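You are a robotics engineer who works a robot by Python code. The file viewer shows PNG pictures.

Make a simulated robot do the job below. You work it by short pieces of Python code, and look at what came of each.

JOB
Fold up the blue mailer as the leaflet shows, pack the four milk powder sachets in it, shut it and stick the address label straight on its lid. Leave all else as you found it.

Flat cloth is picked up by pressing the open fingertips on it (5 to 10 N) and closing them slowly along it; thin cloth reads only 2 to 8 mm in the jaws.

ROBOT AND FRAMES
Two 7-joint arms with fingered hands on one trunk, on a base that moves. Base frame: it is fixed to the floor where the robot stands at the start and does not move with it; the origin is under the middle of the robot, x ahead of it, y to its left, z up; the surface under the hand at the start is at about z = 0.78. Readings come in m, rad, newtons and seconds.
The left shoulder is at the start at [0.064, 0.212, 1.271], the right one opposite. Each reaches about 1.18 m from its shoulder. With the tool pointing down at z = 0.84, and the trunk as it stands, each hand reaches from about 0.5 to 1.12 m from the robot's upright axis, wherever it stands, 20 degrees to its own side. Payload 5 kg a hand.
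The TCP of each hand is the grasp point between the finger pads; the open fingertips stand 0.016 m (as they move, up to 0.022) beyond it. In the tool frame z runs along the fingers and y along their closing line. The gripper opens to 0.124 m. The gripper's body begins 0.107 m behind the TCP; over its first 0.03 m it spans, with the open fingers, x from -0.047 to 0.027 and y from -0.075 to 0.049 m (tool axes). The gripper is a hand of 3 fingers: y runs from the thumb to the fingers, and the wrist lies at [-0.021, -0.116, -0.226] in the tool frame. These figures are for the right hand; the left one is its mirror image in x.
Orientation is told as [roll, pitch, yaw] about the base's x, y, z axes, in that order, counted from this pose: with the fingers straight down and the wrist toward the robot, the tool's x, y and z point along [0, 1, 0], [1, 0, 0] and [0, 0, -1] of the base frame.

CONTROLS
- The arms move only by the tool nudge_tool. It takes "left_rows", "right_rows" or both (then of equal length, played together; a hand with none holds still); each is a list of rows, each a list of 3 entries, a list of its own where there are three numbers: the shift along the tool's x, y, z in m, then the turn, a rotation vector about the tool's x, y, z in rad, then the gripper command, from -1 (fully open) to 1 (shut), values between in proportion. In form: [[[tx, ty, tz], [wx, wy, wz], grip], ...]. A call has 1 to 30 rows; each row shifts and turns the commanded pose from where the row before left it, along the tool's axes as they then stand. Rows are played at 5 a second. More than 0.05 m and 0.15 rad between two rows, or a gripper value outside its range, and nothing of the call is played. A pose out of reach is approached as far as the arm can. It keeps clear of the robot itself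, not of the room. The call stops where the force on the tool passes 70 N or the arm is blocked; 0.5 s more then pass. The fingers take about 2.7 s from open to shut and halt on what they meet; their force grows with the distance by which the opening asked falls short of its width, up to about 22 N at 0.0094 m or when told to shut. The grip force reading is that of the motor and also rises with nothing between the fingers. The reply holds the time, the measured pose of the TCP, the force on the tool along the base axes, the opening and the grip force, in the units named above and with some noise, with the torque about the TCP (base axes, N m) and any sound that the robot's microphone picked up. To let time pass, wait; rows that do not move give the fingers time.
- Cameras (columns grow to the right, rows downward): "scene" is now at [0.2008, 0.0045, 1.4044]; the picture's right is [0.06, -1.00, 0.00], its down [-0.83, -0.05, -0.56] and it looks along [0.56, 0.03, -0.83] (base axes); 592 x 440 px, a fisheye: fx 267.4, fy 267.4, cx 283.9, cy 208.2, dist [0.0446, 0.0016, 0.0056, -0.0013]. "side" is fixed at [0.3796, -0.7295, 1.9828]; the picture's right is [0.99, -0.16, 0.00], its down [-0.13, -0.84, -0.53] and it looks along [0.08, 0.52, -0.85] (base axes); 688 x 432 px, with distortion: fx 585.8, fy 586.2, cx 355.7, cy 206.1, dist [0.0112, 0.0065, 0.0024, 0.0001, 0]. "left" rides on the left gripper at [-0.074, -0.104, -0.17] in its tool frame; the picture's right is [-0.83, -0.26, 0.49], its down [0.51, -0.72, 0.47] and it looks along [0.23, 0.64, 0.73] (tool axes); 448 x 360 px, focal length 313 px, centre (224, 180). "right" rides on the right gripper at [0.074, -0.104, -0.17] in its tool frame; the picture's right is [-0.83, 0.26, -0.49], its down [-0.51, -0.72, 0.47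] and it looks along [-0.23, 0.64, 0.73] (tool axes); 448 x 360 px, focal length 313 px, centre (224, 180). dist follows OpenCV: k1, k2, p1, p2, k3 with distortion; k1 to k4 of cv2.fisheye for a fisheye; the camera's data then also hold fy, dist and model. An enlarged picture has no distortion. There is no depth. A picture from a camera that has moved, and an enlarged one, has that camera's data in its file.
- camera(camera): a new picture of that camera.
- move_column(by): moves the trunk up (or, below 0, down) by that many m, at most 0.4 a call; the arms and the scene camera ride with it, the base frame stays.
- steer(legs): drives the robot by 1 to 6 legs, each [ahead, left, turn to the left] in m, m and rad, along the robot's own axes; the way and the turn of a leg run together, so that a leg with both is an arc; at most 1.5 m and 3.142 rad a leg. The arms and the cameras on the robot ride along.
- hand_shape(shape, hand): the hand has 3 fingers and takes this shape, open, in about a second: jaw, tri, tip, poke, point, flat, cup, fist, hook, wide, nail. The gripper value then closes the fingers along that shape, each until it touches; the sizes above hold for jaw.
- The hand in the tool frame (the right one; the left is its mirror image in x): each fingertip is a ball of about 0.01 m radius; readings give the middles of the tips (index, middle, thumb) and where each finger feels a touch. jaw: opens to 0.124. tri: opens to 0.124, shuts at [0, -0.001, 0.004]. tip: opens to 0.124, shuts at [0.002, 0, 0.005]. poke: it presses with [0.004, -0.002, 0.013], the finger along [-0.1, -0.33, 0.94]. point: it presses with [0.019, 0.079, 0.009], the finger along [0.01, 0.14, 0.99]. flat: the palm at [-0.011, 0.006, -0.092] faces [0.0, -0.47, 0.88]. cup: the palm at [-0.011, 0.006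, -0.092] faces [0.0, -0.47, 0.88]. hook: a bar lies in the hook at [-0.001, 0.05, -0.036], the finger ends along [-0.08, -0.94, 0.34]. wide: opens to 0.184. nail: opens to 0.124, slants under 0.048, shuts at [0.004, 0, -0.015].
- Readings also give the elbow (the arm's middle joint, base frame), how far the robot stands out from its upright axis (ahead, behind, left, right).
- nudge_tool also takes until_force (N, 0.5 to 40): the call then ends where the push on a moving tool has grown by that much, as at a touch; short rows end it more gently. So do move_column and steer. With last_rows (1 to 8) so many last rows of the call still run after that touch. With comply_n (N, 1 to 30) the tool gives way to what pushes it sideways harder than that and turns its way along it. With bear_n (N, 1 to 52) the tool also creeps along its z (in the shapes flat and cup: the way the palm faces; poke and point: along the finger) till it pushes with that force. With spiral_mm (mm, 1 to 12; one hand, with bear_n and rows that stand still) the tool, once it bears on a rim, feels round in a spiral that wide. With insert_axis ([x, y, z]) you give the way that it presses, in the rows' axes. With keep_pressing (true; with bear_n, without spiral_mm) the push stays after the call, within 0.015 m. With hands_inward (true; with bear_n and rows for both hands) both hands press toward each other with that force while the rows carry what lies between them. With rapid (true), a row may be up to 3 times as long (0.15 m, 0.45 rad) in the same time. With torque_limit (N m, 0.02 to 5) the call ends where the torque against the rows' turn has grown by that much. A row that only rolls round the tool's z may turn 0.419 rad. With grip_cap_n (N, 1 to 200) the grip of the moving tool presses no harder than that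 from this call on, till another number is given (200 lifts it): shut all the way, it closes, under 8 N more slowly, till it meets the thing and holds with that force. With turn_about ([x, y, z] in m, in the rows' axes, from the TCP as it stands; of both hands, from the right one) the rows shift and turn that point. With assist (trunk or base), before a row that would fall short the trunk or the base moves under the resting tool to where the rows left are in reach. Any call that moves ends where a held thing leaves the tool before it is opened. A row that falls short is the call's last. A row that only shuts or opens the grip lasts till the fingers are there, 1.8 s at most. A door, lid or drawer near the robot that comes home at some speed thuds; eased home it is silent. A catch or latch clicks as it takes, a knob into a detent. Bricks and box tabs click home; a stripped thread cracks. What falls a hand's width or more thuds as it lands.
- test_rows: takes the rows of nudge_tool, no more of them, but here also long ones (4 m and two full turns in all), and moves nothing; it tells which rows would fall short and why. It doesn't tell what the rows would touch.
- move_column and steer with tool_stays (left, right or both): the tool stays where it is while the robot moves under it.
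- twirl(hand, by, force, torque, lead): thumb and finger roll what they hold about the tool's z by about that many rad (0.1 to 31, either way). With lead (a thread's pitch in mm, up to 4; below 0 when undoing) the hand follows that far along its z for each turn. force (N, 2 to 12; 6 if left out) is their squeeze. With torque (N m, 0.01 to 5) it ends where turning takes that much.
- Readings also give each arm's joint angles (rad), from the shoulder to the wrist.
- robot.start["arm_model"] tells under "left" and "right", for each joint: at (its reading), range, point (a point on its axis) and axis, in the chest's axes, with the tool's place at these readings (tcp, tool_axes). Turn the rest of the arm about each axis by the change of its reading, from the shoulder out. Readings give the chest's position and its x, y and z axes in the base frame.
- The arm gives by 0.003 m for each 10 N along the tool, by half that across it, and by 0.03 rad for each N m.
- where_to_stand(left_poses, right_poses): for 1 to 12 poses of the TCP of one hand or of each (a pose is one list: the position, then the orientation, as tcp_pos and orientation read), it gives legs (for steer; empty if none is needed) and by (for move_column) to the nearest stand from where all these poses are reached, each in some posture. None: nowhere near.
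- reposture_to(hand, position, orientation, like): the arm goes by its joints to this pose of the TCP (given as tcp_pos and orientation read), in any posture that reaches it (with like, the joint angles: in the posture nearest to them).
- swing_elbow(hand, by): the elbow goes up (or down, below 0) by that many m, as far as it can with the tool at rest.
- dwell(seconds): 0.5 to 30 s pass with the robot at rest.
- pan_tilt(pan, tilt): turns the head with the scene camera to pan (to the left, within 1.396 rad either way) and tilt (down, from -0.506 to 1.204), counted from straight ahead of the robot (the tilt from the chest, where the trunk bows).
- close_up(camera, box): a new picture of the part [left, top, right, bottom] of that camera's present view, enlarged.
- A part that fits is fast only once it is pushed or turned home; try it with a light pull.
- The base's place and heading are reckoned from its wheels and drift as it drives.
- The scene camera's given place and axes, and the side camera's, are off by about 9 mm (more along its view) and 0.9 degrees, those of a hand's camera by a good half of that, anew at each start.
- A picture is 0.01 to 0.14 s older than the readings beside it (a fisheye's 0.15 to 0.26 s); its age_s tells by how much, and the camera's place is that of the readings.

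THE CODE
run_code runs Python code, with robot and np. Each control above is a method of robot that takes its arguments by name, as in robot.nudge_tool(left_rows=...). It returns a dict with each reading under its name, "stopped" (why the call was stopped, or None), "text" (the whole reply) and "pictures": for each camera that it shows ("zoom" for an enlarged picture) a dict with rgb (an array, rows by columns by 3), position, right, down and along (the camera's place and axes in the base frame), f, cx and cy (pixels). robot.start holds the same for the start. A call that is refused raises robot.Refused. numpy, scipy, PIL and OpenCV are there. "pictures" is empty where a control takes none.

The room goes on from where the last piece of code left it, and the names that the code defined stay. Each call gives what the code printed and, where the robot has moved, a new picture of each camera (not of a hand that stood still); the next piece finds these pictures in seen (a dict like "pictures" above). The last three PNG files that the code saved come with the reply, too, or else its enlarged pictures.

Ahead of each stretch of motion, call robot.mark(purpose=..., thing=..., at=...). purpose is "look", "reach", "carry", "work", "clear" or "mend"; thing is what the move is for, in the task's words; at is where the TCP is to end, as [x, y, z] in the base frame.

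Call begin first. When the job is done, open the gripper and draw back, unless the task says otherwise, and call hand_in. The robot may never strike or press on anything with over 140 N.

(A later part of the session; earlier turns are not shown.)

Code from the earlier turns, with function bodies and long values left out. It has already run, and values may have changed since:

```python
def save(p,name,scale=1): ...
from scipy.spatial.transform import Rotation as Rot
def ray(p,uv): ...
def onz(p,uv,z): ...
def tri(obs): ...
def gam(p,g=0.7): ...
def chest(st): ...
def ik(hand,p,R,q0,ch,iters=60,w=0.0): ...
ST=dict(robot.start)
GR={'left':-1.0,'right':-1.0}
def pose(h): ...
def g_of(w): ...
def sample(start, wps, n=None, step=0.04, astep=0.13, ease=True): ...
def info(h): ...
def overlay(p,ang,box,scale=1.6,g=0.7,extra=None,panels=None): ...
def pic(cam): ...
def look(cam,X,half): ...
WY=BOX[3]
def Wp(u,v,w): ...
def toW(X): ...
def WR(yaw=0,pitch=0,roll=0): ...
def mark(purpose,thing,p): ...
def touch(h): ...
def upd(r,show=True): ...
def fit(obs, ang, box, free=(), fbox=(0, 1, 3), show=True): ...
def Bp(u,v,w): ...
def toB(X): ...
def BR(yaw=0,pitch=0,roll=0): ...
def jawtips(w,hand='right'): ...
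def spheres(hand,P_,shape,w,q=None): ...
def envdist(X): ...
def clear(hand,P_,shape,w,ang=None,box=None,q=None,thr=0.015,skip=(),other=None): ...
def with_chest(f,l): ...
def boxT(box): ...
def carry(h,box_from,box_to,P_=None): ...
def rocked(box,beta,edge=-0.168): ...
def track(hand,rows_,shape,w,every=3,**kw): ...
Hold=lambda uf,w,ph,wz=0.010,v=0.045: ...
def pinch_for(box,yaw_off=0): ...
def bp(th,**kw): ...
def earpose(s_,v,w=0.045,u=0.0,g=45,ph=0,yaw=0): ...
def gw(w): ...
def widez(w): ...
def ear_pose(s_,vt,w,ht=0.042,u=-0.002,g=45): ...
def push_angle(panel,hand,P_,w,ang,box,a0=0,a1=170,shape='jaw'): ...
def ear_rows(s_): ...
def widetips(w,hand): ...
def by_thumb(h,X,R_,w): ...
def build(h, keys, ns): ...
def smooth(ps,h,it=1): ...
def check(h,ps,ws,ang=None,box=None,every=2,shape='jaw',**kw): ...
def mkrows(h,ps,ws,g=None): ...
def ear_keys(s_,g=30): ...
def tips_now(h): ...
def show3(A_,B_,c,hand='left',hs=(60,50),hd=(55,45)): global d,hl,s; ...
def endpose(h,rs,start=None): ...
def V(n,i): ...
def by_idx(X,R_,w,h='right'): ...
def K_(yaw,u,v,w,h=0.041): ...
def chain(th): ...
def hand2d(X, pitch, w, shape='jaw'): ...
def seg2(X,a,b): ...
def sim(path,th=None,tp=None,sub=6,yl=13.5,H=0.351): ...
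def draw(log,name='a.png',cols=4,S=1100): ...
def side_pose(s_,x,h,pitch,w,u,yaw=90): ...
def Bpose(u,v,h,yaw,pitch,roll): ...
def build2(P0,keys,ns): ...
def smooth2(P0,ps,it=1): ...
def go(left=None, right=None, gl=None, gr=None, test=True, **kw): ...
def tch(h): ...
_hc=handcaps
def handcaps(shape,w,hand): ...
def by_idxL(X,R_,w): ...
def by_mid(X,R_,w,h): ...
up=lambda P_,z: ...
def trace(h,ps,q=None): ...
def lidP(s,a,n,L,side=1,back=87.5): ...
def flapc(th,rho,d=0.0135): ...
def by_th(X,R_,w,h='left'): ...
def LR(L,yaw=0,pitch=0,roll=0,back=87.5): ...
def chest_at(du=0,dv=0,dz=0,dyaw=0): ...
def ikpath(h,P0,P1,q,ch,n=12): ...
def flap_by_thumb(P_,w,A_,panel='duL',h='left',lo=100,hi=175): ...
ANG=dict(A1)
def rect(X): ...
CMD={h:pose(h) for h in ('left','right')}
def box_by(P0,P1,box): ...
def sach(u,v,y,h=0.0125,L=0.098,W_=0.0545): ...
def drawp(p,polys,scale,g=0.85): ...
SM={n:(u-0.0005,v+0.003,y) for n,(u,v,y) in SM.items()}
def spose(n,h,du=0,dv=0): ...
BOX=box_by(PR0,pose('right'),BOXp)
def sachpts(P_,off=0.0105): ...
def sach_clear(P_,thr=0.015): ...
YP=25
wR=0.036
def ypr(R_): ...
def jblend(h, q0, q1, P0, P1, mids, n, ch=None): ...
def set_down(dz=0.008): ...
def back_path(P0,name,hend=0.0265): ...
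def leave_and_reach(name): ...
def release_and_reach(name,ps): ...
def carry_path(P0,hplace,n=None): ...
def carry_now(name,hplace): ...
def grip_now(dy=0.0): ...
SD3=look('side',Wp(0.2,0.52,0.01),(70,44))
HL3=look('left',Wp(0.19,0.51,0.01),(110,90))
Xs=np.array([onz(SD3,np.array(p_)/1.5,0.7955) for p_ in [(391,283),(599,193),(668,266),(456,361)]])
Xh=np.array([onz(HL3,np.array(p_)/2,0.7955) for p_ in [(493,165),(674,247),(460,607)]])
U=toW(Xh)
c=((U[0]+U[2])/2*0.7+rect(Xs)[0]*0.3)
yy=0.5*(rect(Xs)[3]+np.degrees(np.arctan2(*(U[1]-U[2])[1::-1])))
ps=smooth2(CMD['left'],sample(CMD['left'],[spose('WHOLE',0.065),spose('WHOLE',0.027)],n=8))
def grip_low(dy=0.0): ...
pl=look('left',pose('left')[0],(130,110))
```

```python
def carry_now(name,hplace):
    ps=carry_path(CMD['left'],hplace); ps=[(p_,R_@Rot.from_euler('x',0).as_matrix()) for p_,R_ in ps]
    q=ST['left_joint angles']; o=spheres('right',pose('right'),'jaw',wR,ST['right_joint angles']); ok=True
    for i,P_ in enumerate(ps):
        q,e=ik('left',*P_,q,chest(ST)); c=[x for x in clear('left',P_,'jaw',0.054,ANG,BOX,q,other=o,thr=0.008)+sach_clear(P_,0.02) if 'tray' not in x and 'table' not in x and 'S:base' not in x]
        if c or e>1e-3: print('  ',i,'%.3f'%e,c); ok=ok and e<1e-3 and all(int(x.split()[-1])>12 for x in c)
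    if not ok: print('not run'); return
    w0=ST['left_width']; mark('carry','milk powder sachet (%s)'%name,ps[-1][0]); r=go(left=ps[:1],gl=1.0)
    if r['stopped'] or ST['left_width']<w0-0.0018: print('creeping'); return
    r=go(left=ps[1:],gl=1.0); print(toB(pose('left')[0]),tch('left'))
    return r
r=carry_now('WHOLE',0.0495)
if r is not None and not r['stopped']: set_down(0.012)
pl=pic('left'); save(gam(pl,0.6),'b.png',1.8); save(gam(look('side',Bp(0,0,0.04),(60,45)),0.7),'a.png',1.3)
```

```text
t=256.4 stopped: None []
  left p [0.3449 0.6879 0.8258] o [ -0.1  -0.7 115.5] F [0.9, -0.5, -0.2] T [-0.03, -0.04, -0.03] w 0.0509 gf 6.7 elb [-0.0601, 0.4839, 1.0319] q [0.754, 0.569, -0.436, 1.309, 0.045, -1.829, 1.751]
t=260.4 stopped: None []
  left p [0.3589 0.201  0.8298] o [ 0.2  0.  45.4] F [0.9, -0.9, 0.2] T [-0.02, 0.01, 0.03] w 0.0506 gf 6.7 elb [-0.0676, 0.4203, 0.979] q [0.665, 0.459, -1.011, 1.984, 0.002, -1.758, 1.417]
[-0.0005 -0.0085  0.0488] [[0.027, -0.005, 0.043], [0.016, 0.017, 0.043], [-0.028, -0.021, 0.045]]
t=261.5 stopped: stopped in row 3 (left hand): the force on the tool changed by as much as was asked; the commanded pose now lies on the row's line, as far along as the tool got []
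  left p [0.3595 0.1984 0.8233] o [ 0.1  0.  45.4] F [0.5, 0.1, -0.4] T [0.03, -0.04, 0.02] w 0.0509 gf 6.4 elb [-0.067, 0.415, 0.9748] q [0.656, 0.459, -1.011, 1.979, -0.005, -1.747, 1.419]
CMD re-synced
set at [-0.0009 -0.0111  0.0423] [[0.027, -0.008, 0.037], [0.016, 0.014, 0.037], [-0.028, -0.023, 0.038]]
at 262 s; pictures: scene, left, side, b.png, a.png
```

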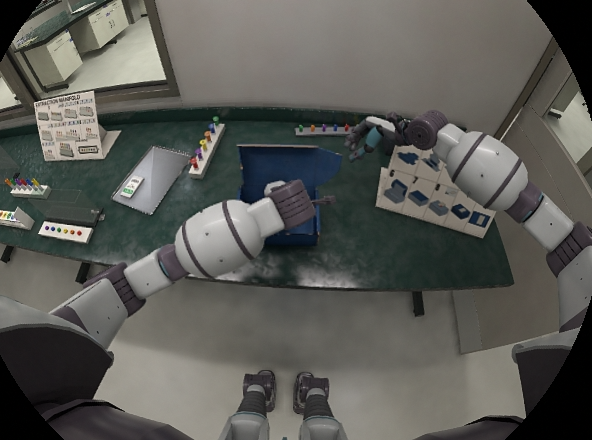

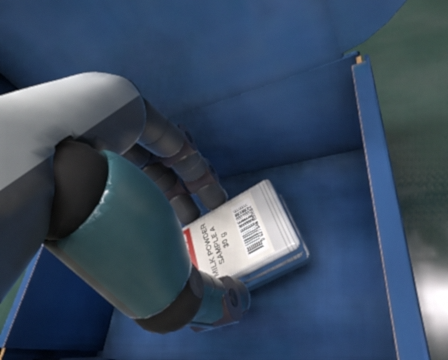

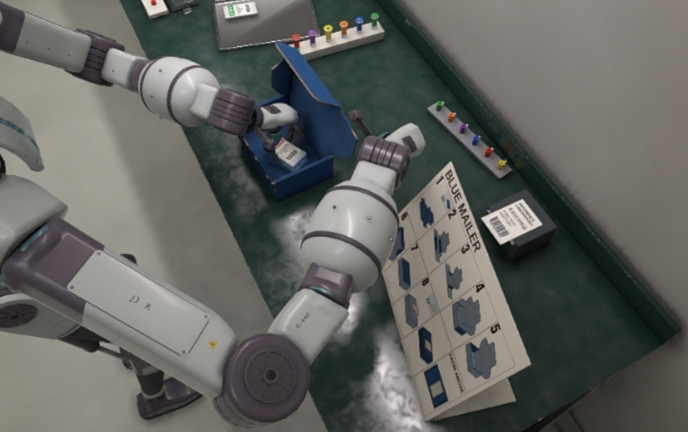

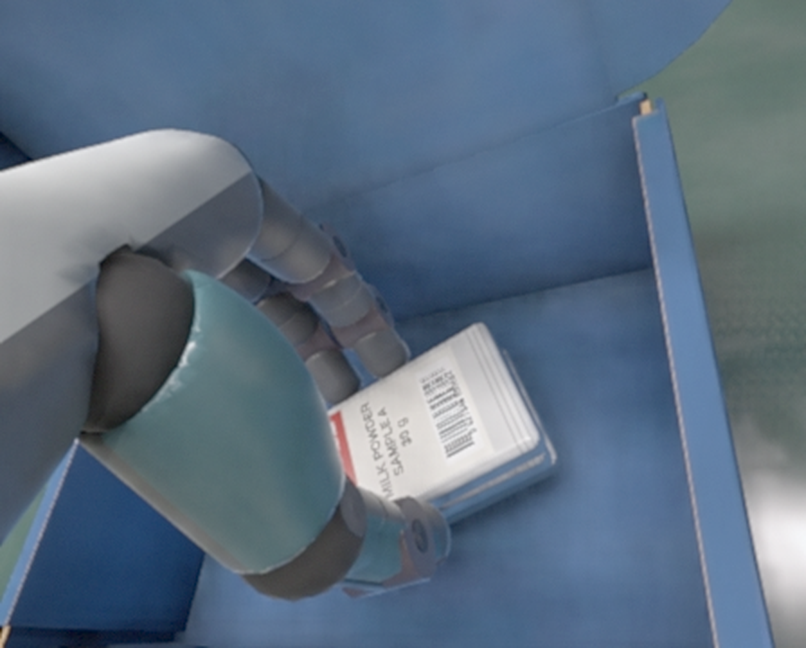

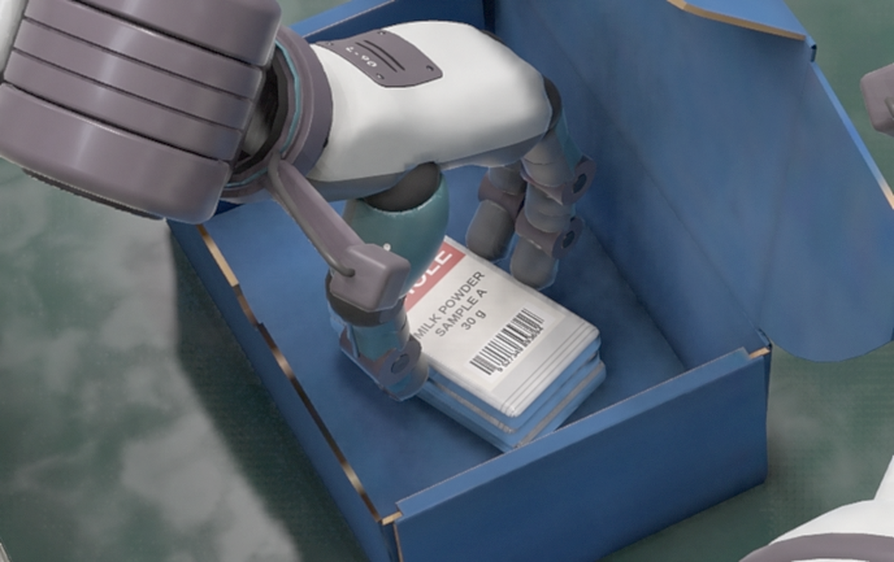

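```python
SM['WHEY']=(SM['WHEY'][0]+0.001,SM['WHEY'][1]-0.001,SM['WHEY'][2])
ps=leave_and_reach('WHEY'); release_and_reach('WHEY',ps)
```

```text
18 0.000 ['tray/mid0 19']
   19 0.000 ['table/mid0 12', 'tray/mid0 -4']
t=262.9 stopped: None []
  left p [0.3593 0.1984 0.8237] o [ 0.1  0.  45.4] F [-0.4, -0.9, -0.3] T [0.02, -0.03, 0.0] w 0.0647 gf 0.1 elb [-0.0643, 0.4162, 0.9757] q [0.656, 0.459, -1.011, 1.979, -0.003, -1.749, 1.417]
t=267.4 stopped: None []
  left p [0.2663 0.7759 0.8124] o [ 0.3  0.  97.3] F [0.5, 0.7, 1.3] T [0.0, 0.0, 0.01] w 0.065 gf 0.0 elb [-0.1682, 0.5517, 1.0788] q [0.627, 0.845, -0.48, 1.395, 0.276, -1.508, 1.553]
[0.1466 0.6104 0.0314] [0.1495 0.609  0.0265]
at 267 s; pictures: scene, left, side, a.png, c.png
```

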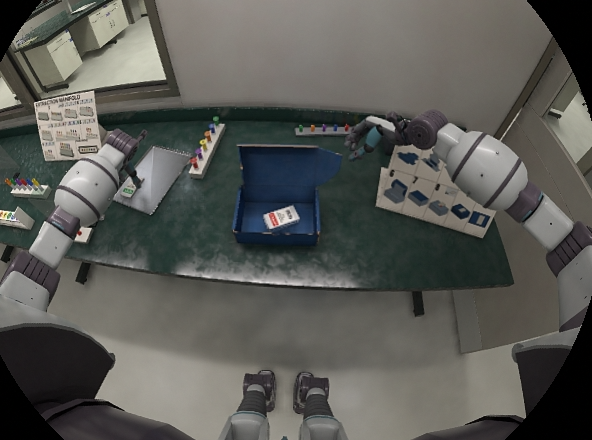

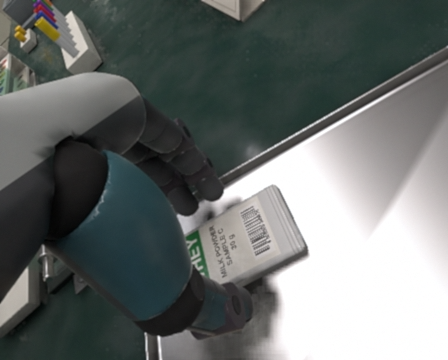

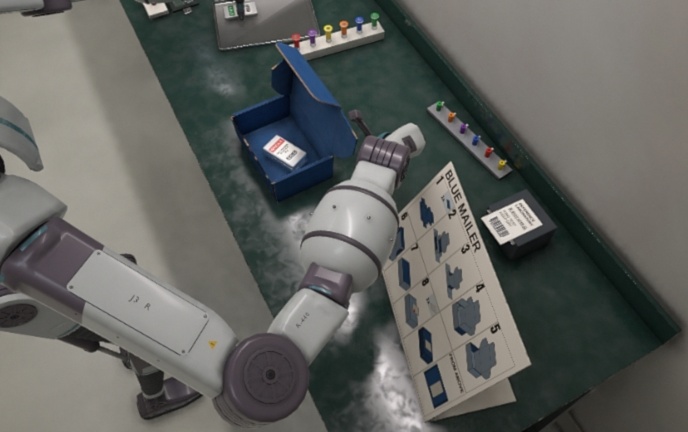

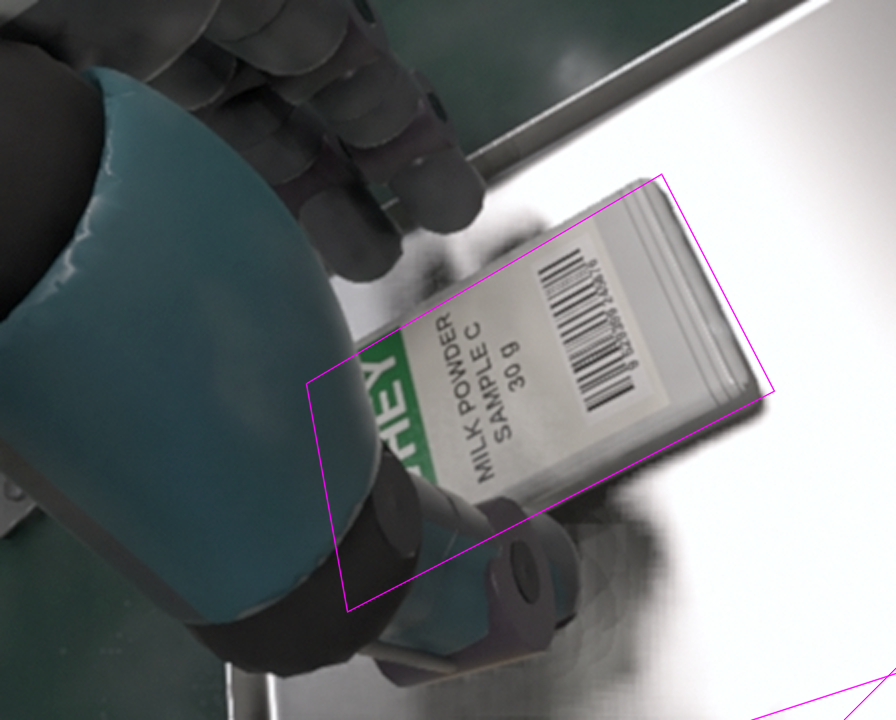

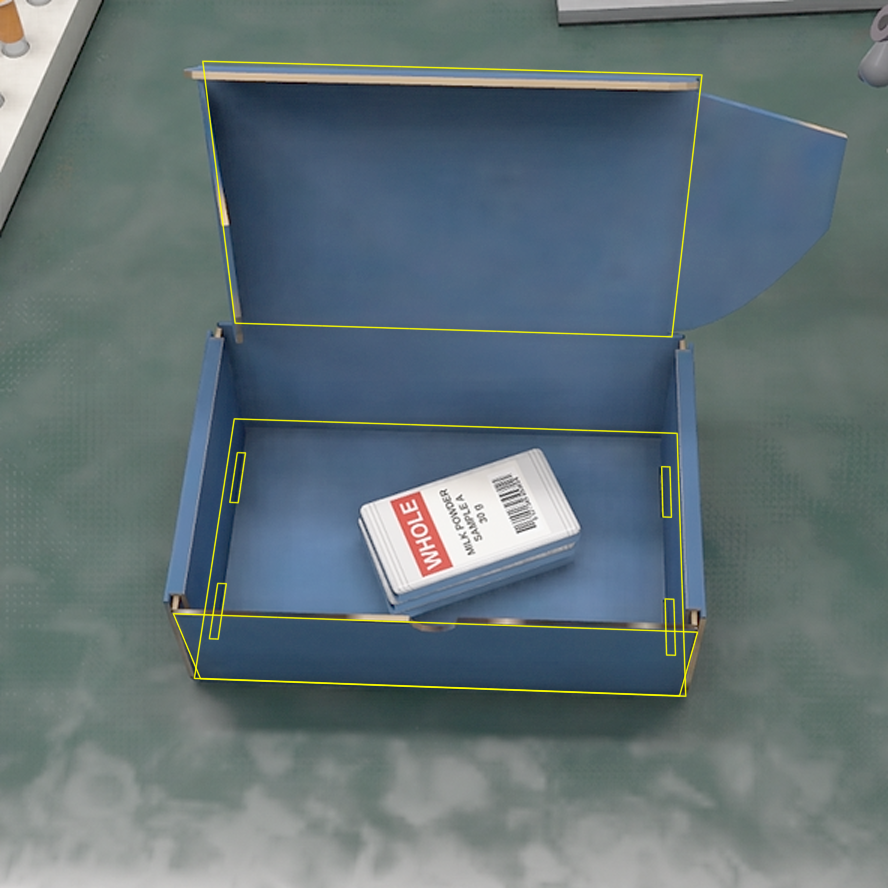

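```python
def grip_low(dy=0.0,pitch=0.6):
    p0,R0_=CMD['left']; y0=np.degrees(np.arctan2(R0_[1,1],R0_[0,1])-WY); R1=WR(y0,pitch,0)
    d=toW(pose('left')[0])[2]-0.015
    r=go(left=[(p0+R0_[:,1]*dy*min(1,(i+1)/2)+[0,0,-d*(i+1)/4],R1) for i in range(4)],until_force=2.0); print(toW(pose('left')[0]),touch('left'))
    if toW(pose('left')[0])[2]>0.0205: print('too high'); return False
    p0,R0_=CMD['left']; Pg=(p0+[0,0,-0.0005],R0_)
    r=go(left=[Pg],gl=[1.0],grip_cap_n=6.5); print(touch('left'),toW(pose('left')[0]),ST['left_fingertips'])
    return 0.0508<ST['left_width']<0.058 and ST['left_finger_force']>4
ok=grip_low(-0.001); print(ok)
if ok:
    r=carry_now('WHEY',0.061)
    if r is not None and not r['stopped']: set_down(0.012)
pl=pic('left'); save(gam(pl,0.6),'b.png',1.8); save(gam(look('side',Bp(0,0,0.04),(60,45)),0.7),'a.png',1.3)
```

```text
t=268.8 stopped: stopped in row 4 (left hand): the force on the tool changed by as much as was asked; the commanded pose now lies on the row's line, as far along as the tool got []
  left p [0.2688 0.7757 0.8004] o [ 0.4 -0.5 97.1] F [0.4, -0.2, 1.3] T [-0.01, -0.01, 0.01] w 0.066 gf 0.1 elb [-0.1621, 0.5478, 1.072] q [0.632, 0.836, -0.501, 1.377, 0.265, -1.492, 1.566]
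CMD re-synced
[0.1489 0.6094 0.0194] [None, None, array([0.1425, 0.5612, 0.0029])]
t=270.1 stopped: None []
  left p [0.2683 0.7755 0.8004] o [ 0.4 -0.5 97.2] F [-0.4, 0.5, 2.2] T [-0.12, -0.01, -0.05] w 0.0521 gf 6.1 elb [-0.1638, 0.5502, 1.0753] q [0.63, 0.836, -0.499, 1.375, 0.265, -1.492, 1.566]
[array([0.1616, 0.6327, 0.0153]), array([0.1387, 0.6381, 0.0138]), array([0.1424, 0.5749, 0.0111])] [0.1483 0.6094 0.0194] [[-0.0083, 0.0341, 0.0052], [0.015, 0.0351, 0.0052], [-0.0007, -0.0389, 0.0043]]
True
t=271.4 stopped: None []
  left p [0.2661 0.7719 0.8247] o [ 0.3 -0.6 97.3] F [-0.4, 0.0, -1.0] T [0.02, -0.02, -0.02] w 0.0514 gf 6.1 elb [-0.1693, 0.555, 1.0827] q [0.63, 0.855, -0.483, 1.429, 0.278, -1.539, 1.56]
t=276.4 stopped: None []
  left p [0.3591 0.1974 0.8389] o [ 0.3 -0.1 45.1] F [-0.1, -0.2, -0.3] T [0.01, 0.0, 0.01] w 0.0513 gf 6.6 elb [-0.0639, 0.4144, 0.9795] q [0.661, 0.454, -1.002, 2.0, -0.003, -1.775, 1.4]
[-0.0016 -0.0119  0.0579] [[0.025, -0.009, 0.053], [0.015, 0.013, 0.053], [-0.028, -0.026, 0.054]]
t=277.5 stopped: stopped in row 3 (left hand): the force on the tool changed by as much as was asked; the commanded pose now lies on the row's line, as far along as the tool got []
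  left p [0.3604 0.1998 0.8347] o [ 0.3 -0.1 45.3] F [0.4, -0.8, 0.1] T [-0.01, 0.01, -0.01] w 0.0518 gf 6.5 elb [-0.0665, 0.4135, 0.976] q [0.656, 0.456, -1.0, 1.993, -0.005, -1.766, 1.4]
CMD re-synced
set at [ 0.0005 -0.0101  0.0537] [[0.027, -0.007, 0.049], [0.017, 0.015, 0.049], [-0.026, -0.022, 0.05]]
at 277 s; pictures: scene, left, side, b.png, a.png
```

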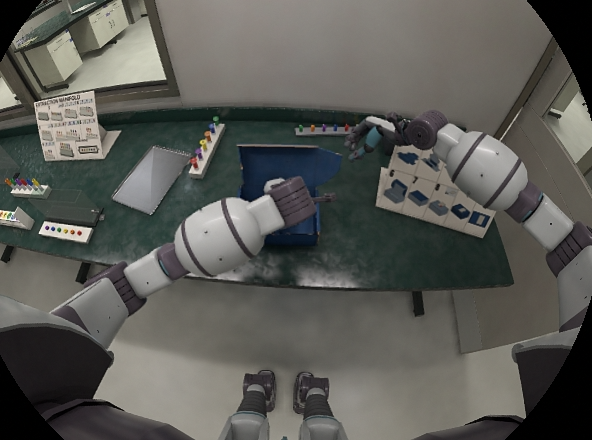

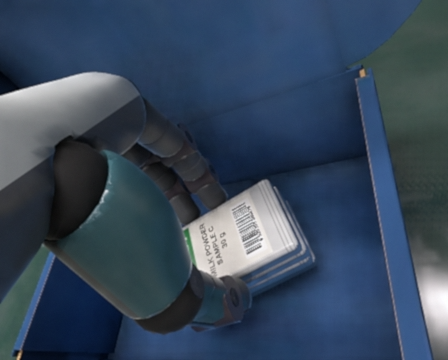

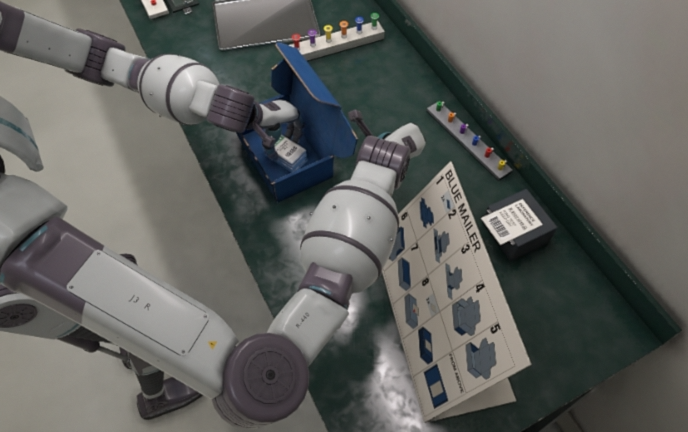

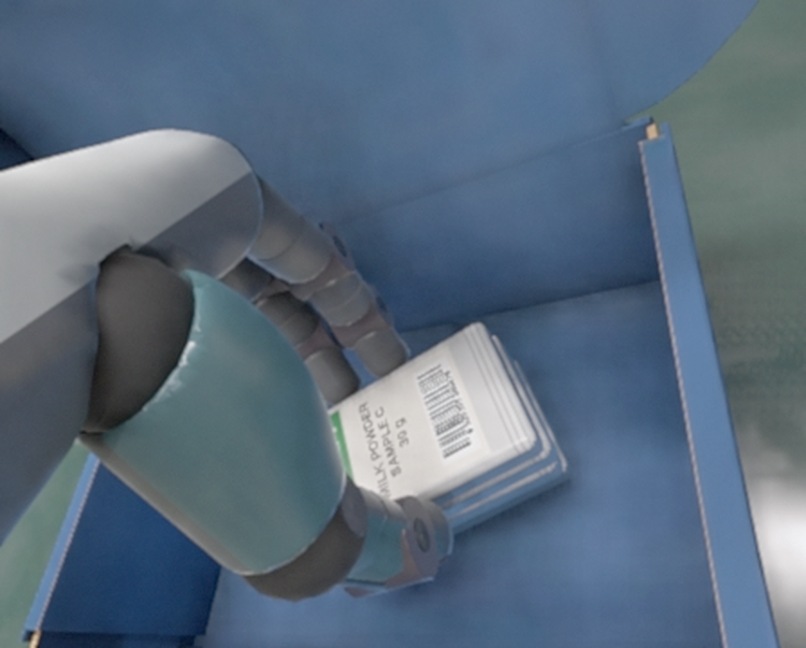

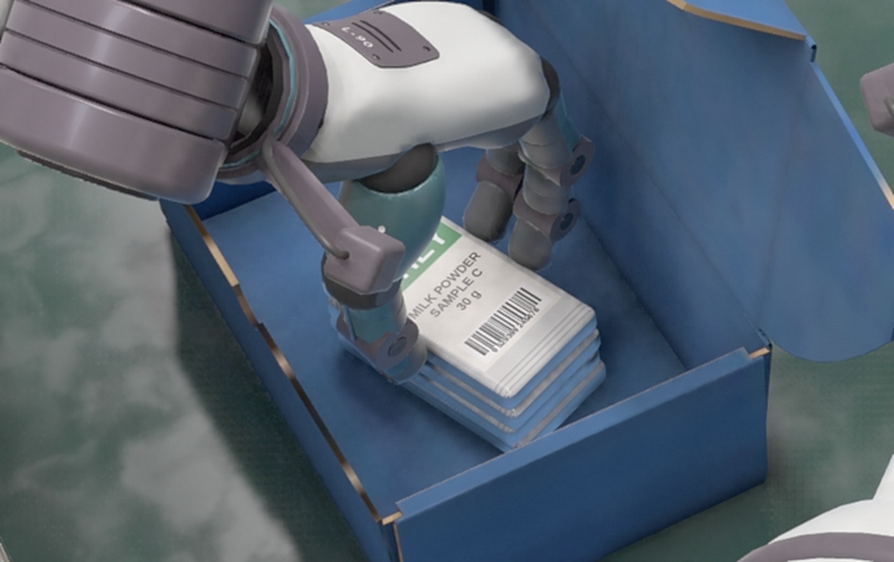

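```python
_hc0=_hc
def _hc(shape,w,hand):
    if shape!='wide' or w<=0.124: return _hc0('jaw',w,hand) if shape=='wide' else _hc0(shape,w,hand)
    C_=[c for c in _hc0('jaw',0.124,'right') if not c[0].startswith(('idx','mid','th'))]; f=(w-0.124)/0.06; y=w/2+0.0103; z=widez(w)
    def ch(name,pts,rs):
        for i in range(len(pts)-1): C_.append((name+str(i),np.array(pts[i],float),np.array(pts[i+1],float),rs[i]))
    ch('idx',[(0.0085,y,z),(0.009,y-0.003*f+0.002,z-0.017),(0.01,0.074+0.014*f,-0.044-0.012*f),(0.011,0.044,-0.1035)],[0.0105,0.0115,0.0125])
    ch('mid',[(-0.0157,y,z),(-0.016,y+0.014-0.010*f,z-0.017),(-0.018,0.09+0.008*f,-0.05-0.015*f),(-0.02,0.044,-0.1035)],[0.0105,0.0115,0.0125])
    ch('th',[(0,-y,z-0.001),(0,-y-0.004+0.006*f,z-0.022),(0,-0.066-0.016*f,-0.056-0.012*f),(0,-0.04,-0.12)],[0.012,0.0135,0.019])
    if hand=='left': C_=[(n,a*[-1,1,1],b*[-1,1,1],r) for n,a,b,r in C_]
    return C_
for roll,yaw in ((-55,0),(-45,0),(-38,0)):
    Rg=BR(yaw,0,roll); c=Bp(-0.0005,0.097,0.029); GL=(c-Rg[:,2]*widez(0.167),Rg); GLp=(GL[0]-Rg[:,2]*0.05+Bp(0,0.025,0)-Bp(0,0,0),Rg)
    wps=[Bpose(-0.002,-0.009,0.10,YP-1,0,0),Bpose(-0.02,-0.008,0.125,YP-2,2,0),Bpose(-0.064,0.03,0.135,YP-6,5,-8),Bpose(-0.066,0.15,0.13,8,3,-30),GLp]
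    psO=smooth2(CMD['left'],sample(CMD['left'],wps,step=0.042)); psG=build2(GLp,[GL],[4])
    em,dq,Q=trace('left',psO+psG); print(roll,len(psO),'%.4f %.2f'%(em,dq),Q[len(psO)-1].round(2),Q[-1].round(2),toB(GLp[0]).round(3))
    print('  ',[clear('left',P_,'jaw',0.068,ANG,BOX,q,thr=0.012) for P_,q in zip(psO,Q)])
    print('  ',[clear('left',P_,'wide',0.184,ANG,BOX,q,thr=0.008) for P_,q in zip([GLp]+psG,Q[-5:])],clear('left',GL,'wide',0.167,ANG,BOX,Q[-1],thr=0.008))
```

```text
-55 12 0.0001 0.41 [ 0.93  1.17 -1.51  1.82  0.96  0.11  1.23] [ 0.61  1.02 -1.13  1.8   0.97 -0.06  1.07] [-0.001  0.155  0.052]
   [[], [], [], [], [], [], [], [], [], ['outL/th0 12'], ['outL/idx0 12'], ['outL/idx0 11']]
   [[], [], [], ['front/th0 6', 'efL/th0 7'], ['front/th1 0', 'back/idx2 -2', 'efL/th1 1', 'ebL/idx2 -2', 'outL/idx2 -3']] ['table/mid0 7', 'front/th1 -8', 'back/idx1 -8', 'efL/th1 -7', 'ebL/idx2 -7', 'outL/idx2 -8', 'inL/idx1 4']
-45 11 0.0001 0.27 [ 0.59  1.14 -1.04  1.91  0.87 -0.23  1.13] [ 0.5   0.98 -0.94  1.88  0.7  -0.32  1.19] [-0.     0.15   0.057]
   [[], [], [], [], [], [], [], [], ['outL/th0 11'], ['ebL/idx0 11', 'outL/idx0 8', 'spL/idx0 11'], ['ebL/idx0 9', 'outL/idx0 6']]
   [[], [], [], ['front/th0 6', 'back/idx1 5', 'efL/th0 6', 'ebL/idx1 4', 'outL/idx2 3'], ['front/th1 -3', 'back/idx2 -7', 'lid/idx2 5', 'efL/th1 -3', 'ebL/idx2 -7', 'outL/idx2 -9', 'spL/idx2 -1', 'inL/idx2 4', 'duL/idx2 5']] ['front/th1 -9', 'back/idx2 -12', 'lid/idx2 5', 'efL/th1 -10', 'ebL/idx2 -11', 'outL/idx2 -12', 'spL/idx2 -1', 'inL/idx2 0', 'duL/idx2 5']
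-38 10 0.0001 0.28 [ 0.52  1.11 -0.91  1.97  0.74 -0.42  1.16] [ 0.48  0.96 -0.89  1.92  0.59 -0.48  1.21] [-0.     0.146  0.06 ]
   [[], [], [], [], [], [], [], [], ['efL/th0 11', 'ebL/idx0 9', 'outL/idx0 5', 'spL/idx0 7'], ['efL/th0 12', 'ebL/idx0 5', 'outL/idx0 2']]
   [[], [], [], ['front/th1 4', 'back/idx2 0', 'lid/idx2 7', 'efL/th1 4', 'ebL/idx2 0', 'outL/idx2 -1', 'spL/idx2 3', 'duL/idx2 7'], ['front/th1 -6', 'back/idx2 -11', 'lid/idx2 -2', 'efL/th2 -8', 'ebL/idx2 -12', 'outL/idx2 -12', 'spL/idx2 -7', 'inL/idx2 -1', 'duL/idx2 -1']] ['front/th1 -12', 'back/idx2 -12', 'lid/idx2 -1', 'efL/th1 -12', 'ebL/idx2 -13', 'outL/idx2 -14', 'spL/idx2 -8', 'inL/idx2 -4', 'duL/idx2 -1']
at 277 s; pictures: none, as the robot has not moved
```

```python
Rg=BR(0,0,-48); c=Bp(-0.0005,0.107,0.030); GL=(c-Rg[:,2]*widez(0.167),Rg); GLp=(GL[0]-Rg[:,2]*0.05+Bp(0,0.025,0)-Bp(0,0,0),Rg)
wps=[Bpose(-0.002,-0.009,0.10,YP-1,0,0),Bpose(-0.02,-0.008,0.125,YP-2,2,0),Bpose(-0.064,0.03,0.135,YP-6,5,-8),Bpose(-0.066,0.16,0.135,8,3,-28),Bpose(-0.02,0.175,0.09,2,0,-42),GLp]
psO=smooth2(CMD['left'],sample(CMD['left'],wps,step=0.042)); psG=build2(GLp,[GL],[4])
em,dq,Q=trace('left',psO+psG); print(len(psO),'%.4f %.2f'%(em,dq),Q[len(psO)-1].round(2),Q[-1].round(2),toB(GLp[0]).round(3))
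cl=[clear('left',P_,'jaw',0.068,ANG,BOX,q,thr=0.012) for P_,q in zip(psO,Q)]; print(cl,clear('left',GLp,'jaw',0.124,ANG,BOX,Q[len(psO)-1]),clear('left',GL,'wide',0.167,ANG,BOX,Q[-1],thr=0.008))
if not any(cl) and em<1e-3:
    mark('clear','milk powder sachet (WHEY)',CMD['left'][0]); go(left=[CMD['left']],gl=g_of(0.066))
    mark('reach','blue mailer',GLp[0]); r=go(left=psO,gl=[g_of(w) for w in np.interp(np.arange(len(psO)),[0,len(psO)-5,len(psO)-1],[0.066,0.066,0.124])])
    r=upd(robot.hand_shape(shape='wide',hand='left')); GR['left']=-1.0; info('left'); print(ST['left_fingertips'],toB(pose('left')[0]))
    pl=pic('left'); ps_=look('scene',Bp(0.02,0.03,0.07),85); pd_=look('side',Bp(0.0,0.08,0.06),(95,60))
    save(overlay(pl,ANG,BOX,1.8,g=0.55,panels=['lid','base','front','outL','back']),'b.png'); save(overlay(ps_,ANG,BOX,1.5,g=0.6,panels=['lid','base','front','outL','duR']),'c.png'); save(overlay(pd_,ANG,BOX,1.5,g=0.6,panels=['lid','base','front','outL','duR']),'a.png')
```

```text
11 0.0002 0.29 [ 0.68  1.17 -1.16  1.88  1.06 -0.12  1.01] [ 0.5   1.   -0.96  1.85  0.82 -0.24  1.1 ] [-0.     0.162  0.057]
[[], [], [], [], [], [], [], [], [], [], []] [] ['front/th1 -3', 'back/idx1 -4', 'efL/th1 -3', 'ebL/idx1 -4', 'outL/idx1 -4', 'inL/idx1 7']
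t=278.6 stopped: None []
  left p [0.3604 0.1998 0.8349] o [ 0.3 -0.1 45.1] F [0.7, -0.2, 0.1] T [0.02, -0.02, -0.02] w 0.0642 gf 0.0 elb [-0.0665, 0.4135, 0.976] q [0.656, 0.456, -1.0, 1.993, -0.005, -1.766, 1.4]
t=281.3 stopped: None []
  left p [0.2958 0.3614 0.8367] o [-48.3  -0.3  21.3] F [0.3, 0.6, 0.0] T [0.01, 0.04, -0.03] w 0.1013 gf 0.1 elb [-0.2521, 0.6106, 1.182] q [0.667, 1.178, -1.157, 1.873, 1.072, -0.101, 0.988]
t=282.3 stopped: None []
  left p [0.2943 0.3613 0.8352] o [-48.1  -0.4  21.5] F [-0.2, 0.6, 0.0] T [0.01, 0.01, -0.01] w 0.1816 gf 0.0 elb [-0.2515, 0.6089, 1.1782] q [0.656, 1.176, -1.147, 1.874, 1.063, -0.106, 0.993]
[[-0.0082, 0.0993, -0.0179], [0.0166, 0.098, -0.0157], [0.0003, -0.1032, -0.02]] [-0.0027  0.1643  0.0542]
at 282 s; pictures: scene, left, side, b.png, c.png, a.png
```

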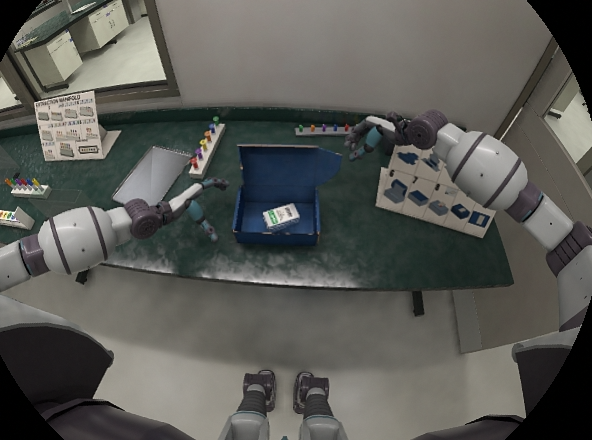

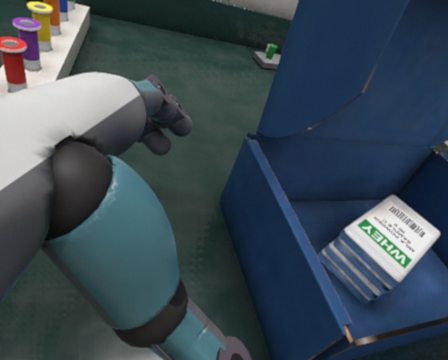

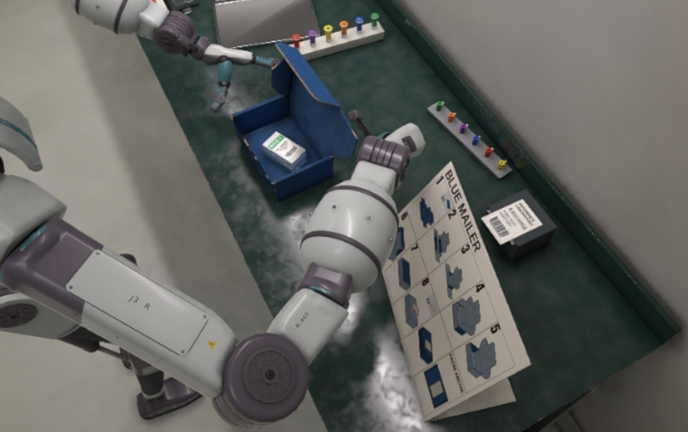

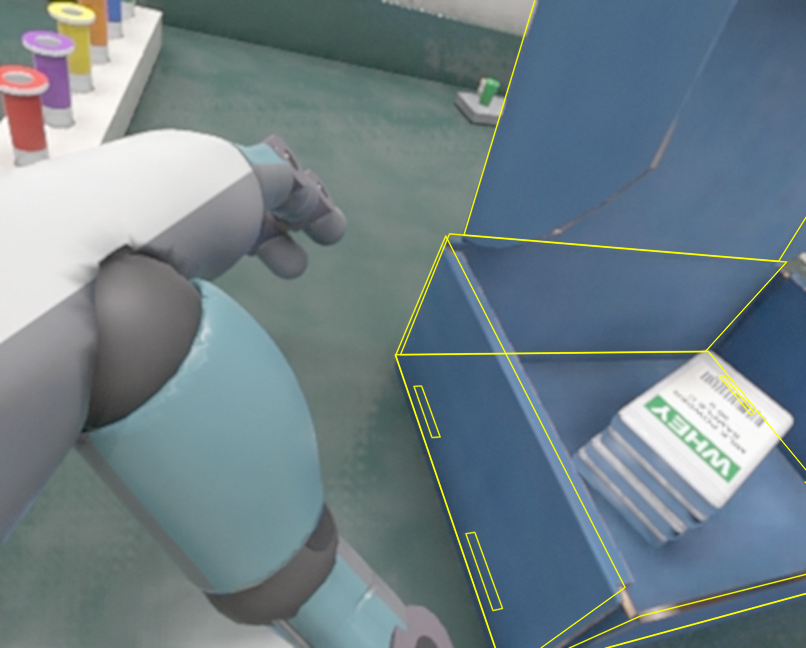

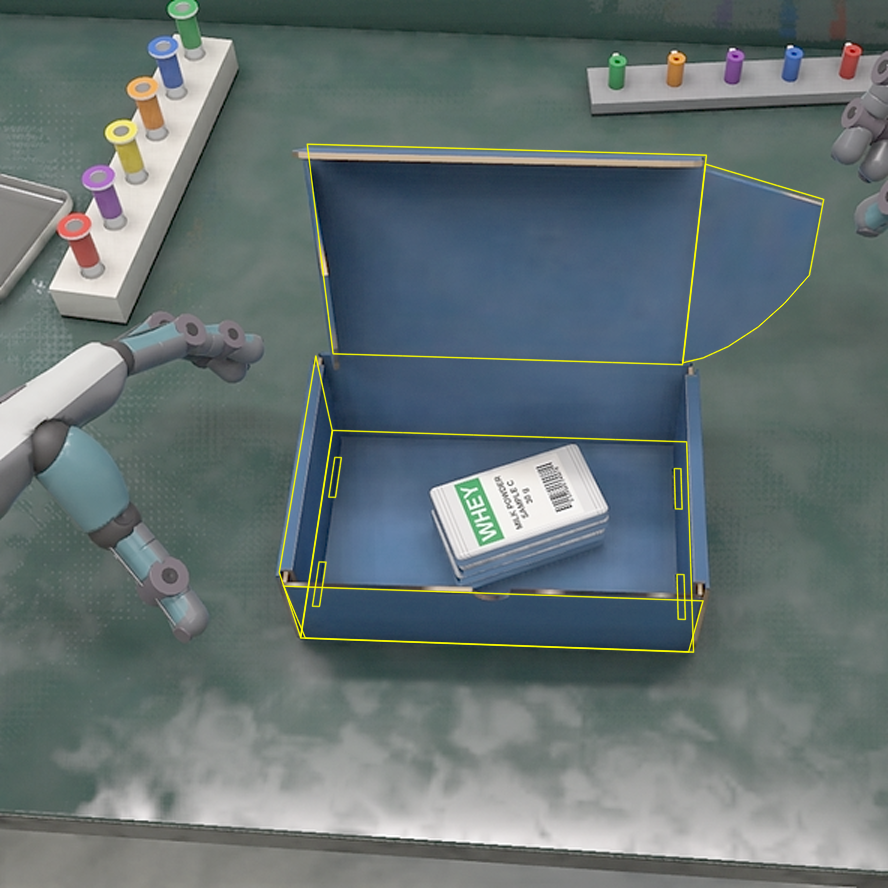

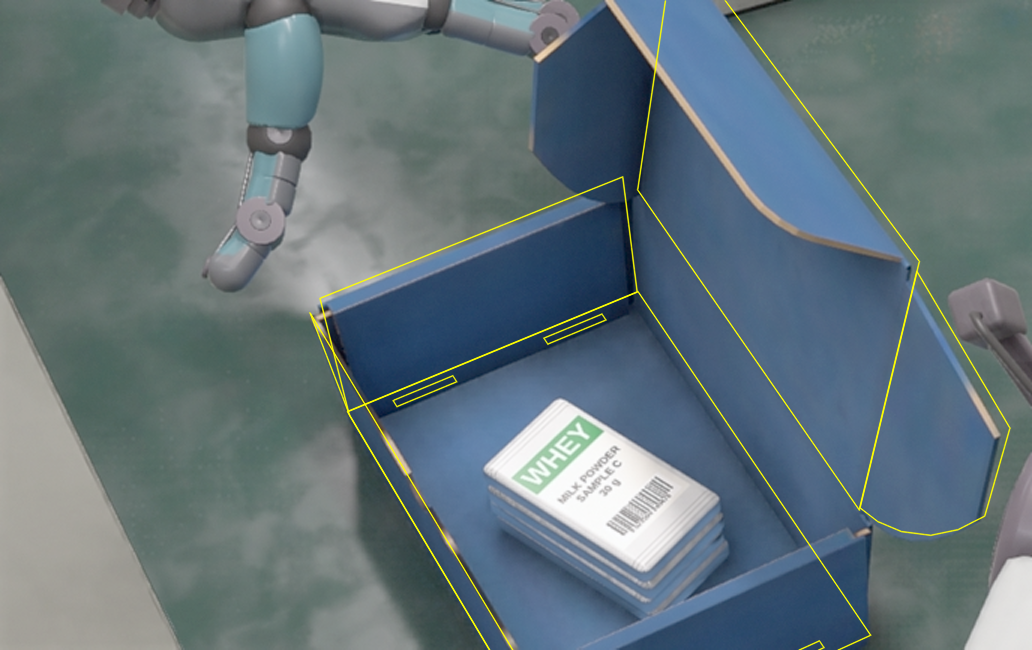

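```python
p_,R_=pose('left')
for n,a,b in [('th tip',(228,270),(188,619)),('th j1',(260,221),(168,578)),('th j2',(278,142),(115,525)),('idx j2',(548,35),(189,331))]:
    X,e=tri([(pd_,np.array(a)/1.5),(ps_,np.array(b)/1.5)]); print(n,((X-p_)@R_).round(4),np.round(e,4))
for n,b,x in [('th tip',(188,619),0),('th j1',(168,578),-0.011),('th j2',(115,525),0),('idx tip',(249,349),-0.008),('idx j1',(231,335),-0.019),('idx j2',(189,331),-0.02),('idx base',(125,358),-0.01),('mid tip',(234,369),0.0166)]:
    d=ray(ps_,np.array(b)/1.5)@R_; o=(ps_['position']-p_)@R_; print(n,(o+d*(x-o[0])/d[0]).round(4))
z=look('scene',p_+R_@[0,0,-0.05],50); save(gam(z,0.7),'a.png',1.5)
```

```text
th tip [-0.0102 -0.1025 -0.0174] [0.0014 0.0014]
th j1 [-0.005  -0.0792 -0.0323] [0.0005 0.0005]
th j2 [ 0.0075 -0.0533 -0.0642] [0.0014 0.0014]
idx j2 [-0.0185  0.0808 -0.0601] [0.0023 0.0023]
th tip [ 0.     -0.096  -0.0135]
th j1 [-0.011  -0.0821 -0.0352]
th j2 [ 0.     -0.0566 -0.0679]
idx tip [-0.008   0.0967 -0.0123]
idx j1 [-0.019   0.0911 -0.0313]
idx j2 [-0.02    0.0778 -0.0592]
idx base [-0.01    0.0454 -0.0898]
mid tip [ 0.0166  0.096  -0.0086]
at 282 s; pictures: a.png
```

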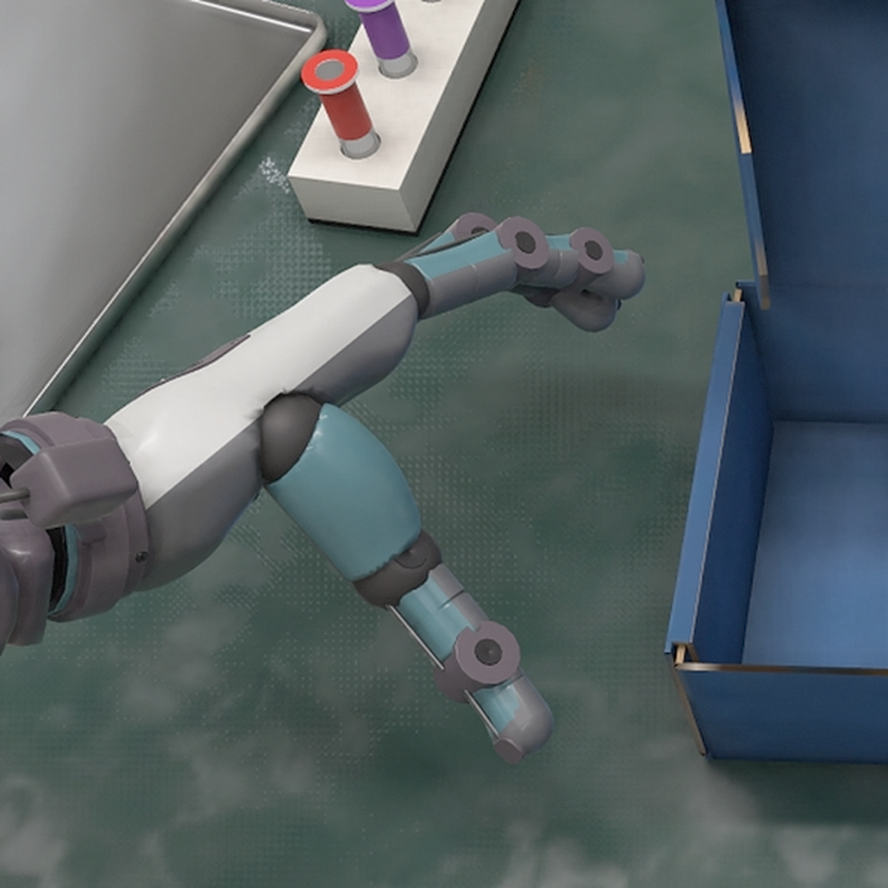

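```python
obs=[(ps_,1.5,'duR',V('duR',6),(823,203)),(ps_,1.5,'front',V('front',1),(286,583)),(ps_,1.5,'front',V('front',2),(704,597)),(ps_,1.5,'base',V('base',3),(694,650)),(ps_,1.5,'base',V('base',0),(303,639)),(ps_,1.5,'back',V('back',1),(321,359)),(ps_,1.5,'back',V('back',2),(691,366)),(ps_,1.5,'duL',V('duL',6),(325,274)),(ps_,1.5,'tuck',V('tuck',7),(703,160)),
(pl,1.8,'base',V('base',1),(399,366)),(pl,1.8,'front',V('front',1),(637,620)),(pl,1.8,'back',V('back',1),(452,240)),(pl,1.8,'duL',V('duL',5),(656,167))]
A1,B1=fit(obs,ANG,BOX,free=('lid','duL','duR','back','front')); BOX=B1.copy(); ANG=dict(A1)
wH=0.09; tp=jawtips(wH,'left')
def two_tip_pose(Xth,Xidx,roll):
    R1=BR(0,0,roll); a=R1@(tp[0]-tp[2]); b=Xidx-Xth; a/=np.linalg.norm(a); b=b/np.linalg.norm(b); ax=np.cross(a,b)
    R1=Rot.from_rotvec(ax/np.linalg.norm(ax)*np.arcsin(np.linalg.norm(ax))).as_matrix()@R1
    return ((Xth+Xidx)/2-R1@(tp[0]+tp[2])/2,R1)
HP=two_tip_pose(Bp(-0.058,0.1255,0.0838+0.0112),Bp(0.052,0.1245,0.0838+0.0103),-45); print(ypr(HP[1]),[toB(HP[0]+HP[1]@t).round(4) for t in tp])
HP0=(HP[0]+[0,0,0.007],HP[1]); HPm=(HP[0]+Bp(0,0.035,0.025)-Bp(0,0,0),HP[1])
psH=smooth2(CMD['left'],build2(CMD['left'],[HPm,HP0],[4,3])); em,dq,Q=trace('left',psH); print(em,dq,Q[-1].round(2))
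for L in (-11,20,45,70,90):
    A_=dict(ANG); A_.update(lid=L,tuck=90); print(L,clear('left',HP,'jaw',wH,A_,BOX,Q[-1],thr=0.012))
print([clear('left',P_,'wide',w,ANG,BOX,q,thr=0.008) for P_,q,w in zip(psH,Q,[0.17,0.15,0.135,0.12,0.11,0.1,0.09])])
```

```text
res [[0, 0], [-1, 3], [0, 1], [1, 2], [-2, 1], [-1, -2], [3, 1], [-1, 3], [-5, 1], [-4, -9], [6, -5], [-1, -2], [2, -4]]
box W [0.0352 0.0471 0.002 ] yaw 1.5 [] {'front': 86.6, 'back': 89.6, 'efL': 90.0, 'efR': 90.0, 'lid': -10.2, 'duL': 104.1, 'duR': -8.3, 'ebL': 90.0, 'ebR': 90.0, 'outR': 90.0, 'spR': 92.0, 'inR': 88.0, 'outL': 90.0, 'spL': 92.0, 'inL': 88.0, 'tuck': 62.1}
[  6.  -4. -45.] [array([0.0525, 0.1245, 0.0941]), array([0.0506, 0.1412, 0.0767]), array([-0.0585,  0.1255,  0.095 ])]
2.748066049389299e-05 0.10860595573902732 [ 0.5   1.12 -0.86  2.03  0.77 -0.42  1.29]
-11 ['efL/th0 4', 'ebL/idx0 5', 'outL/th0 -2', 'spL/th0 -3', 'inL/th0 4', 'duL/idx0 8']
20 ['efL/th0 4', 'ebL/idx0 5', 'outL/th0 -2', 'spL/th0 -3', 'inL/th0 4', 'duL/idx0 5']
45 ['lid/idx0 7', 'efL/th0 4', 'ebL/idx0 5', 'outL/th0 -2', 'spL/th0 -3', 'inL/th0 4', 'duL/idx0 3']
70 ['lid/idx0 2', 'efL/th0 4', 'ebL/idx0 5', 'outL/th0 -2', 'spL/th0 -3', 'inL/th0 4', 'duL/idx0 1']
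90 ['lid/th0 4', 'tuck/th0 12', 'efL/th0 4', 'ebL/idx0 5', 'outL/th0 -2', 'spL/th0 -3', 'inL/th0 4', 'duL/th0 4']
[[], [], [], [], [], [], ['outL/th0 5', 'spL/th0 4', 'duL/idx0 7']]
at 282 s; pictures: none, as the robot has not moved
```

```python
off=toB(CMD['left'][0])-toB(pose('left')[0]); print(off); CMD['left']=(pose('left')[0],CMD['left'][1])
HP=two_tip_pose(Bp(-0.058,0.1265,0.0845+0.0112),Bp(0.050,0.126,0.0845+0.0103),-45)
HP0=(HP[0]+[0,0,0.007],HP[1]); HPm=(HP[0]+Bp(0,0.035,0.025)-Bp(0,0,0),HP[1])
psH=smooth2(CMD['left'],build2(CMD['left'],[HPm,HP0],[5,4]))
mark('reach','blue mailer',HP[0])
r=go(left=psH,gl=gw(wH),grip_cap_n=200)
def tipsB(h): p_,R_=pose(h); return [toB(p_+R_@t).round(4) for t in np.array(ST[h+'_fingertips'])]
print(tipsB('left'))
pl=pic('left'); ps_=look('scene',Bp(0.0,0.11,0.09),40)
tp_=pose('left')[0]+np.array(ST['left_fingertips'])@pose('left')[1].T
save(overlay(pl,ANG,BOX,1.8,g=0.55,panels=['lid','spL','duL'],extra=tp_),'b.png'); save(overlay(ps_,ANG,BOX,1.5,g=0.6,panels=['spL','front'],extra=tp_),'c.png')
```

```text
[ 0.0022 -0.0028  0.0024]
t=284.6 stopped: None []
  left p [0.3035 0.3281 0.884 ] o [-45.    2.8  25.4] F [-0.1, -0.1, 0.1] T [0.0, -0.02, -0.03] w 0.0934 gf 0.1 elb [-0.2698, 0.594, 1.1473] q [0.469, 1.122, -0.829, 2.04, 0.744, -0.429, 1.311]
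[array([0.0497, 0.1246, 0.1019]), array([0.0478, 0.1419, 0.0858]), array([-0.0619,  0.1244,  0.1026])]
at 285 s; pictures: scene, left, side, b.png, c.png
```

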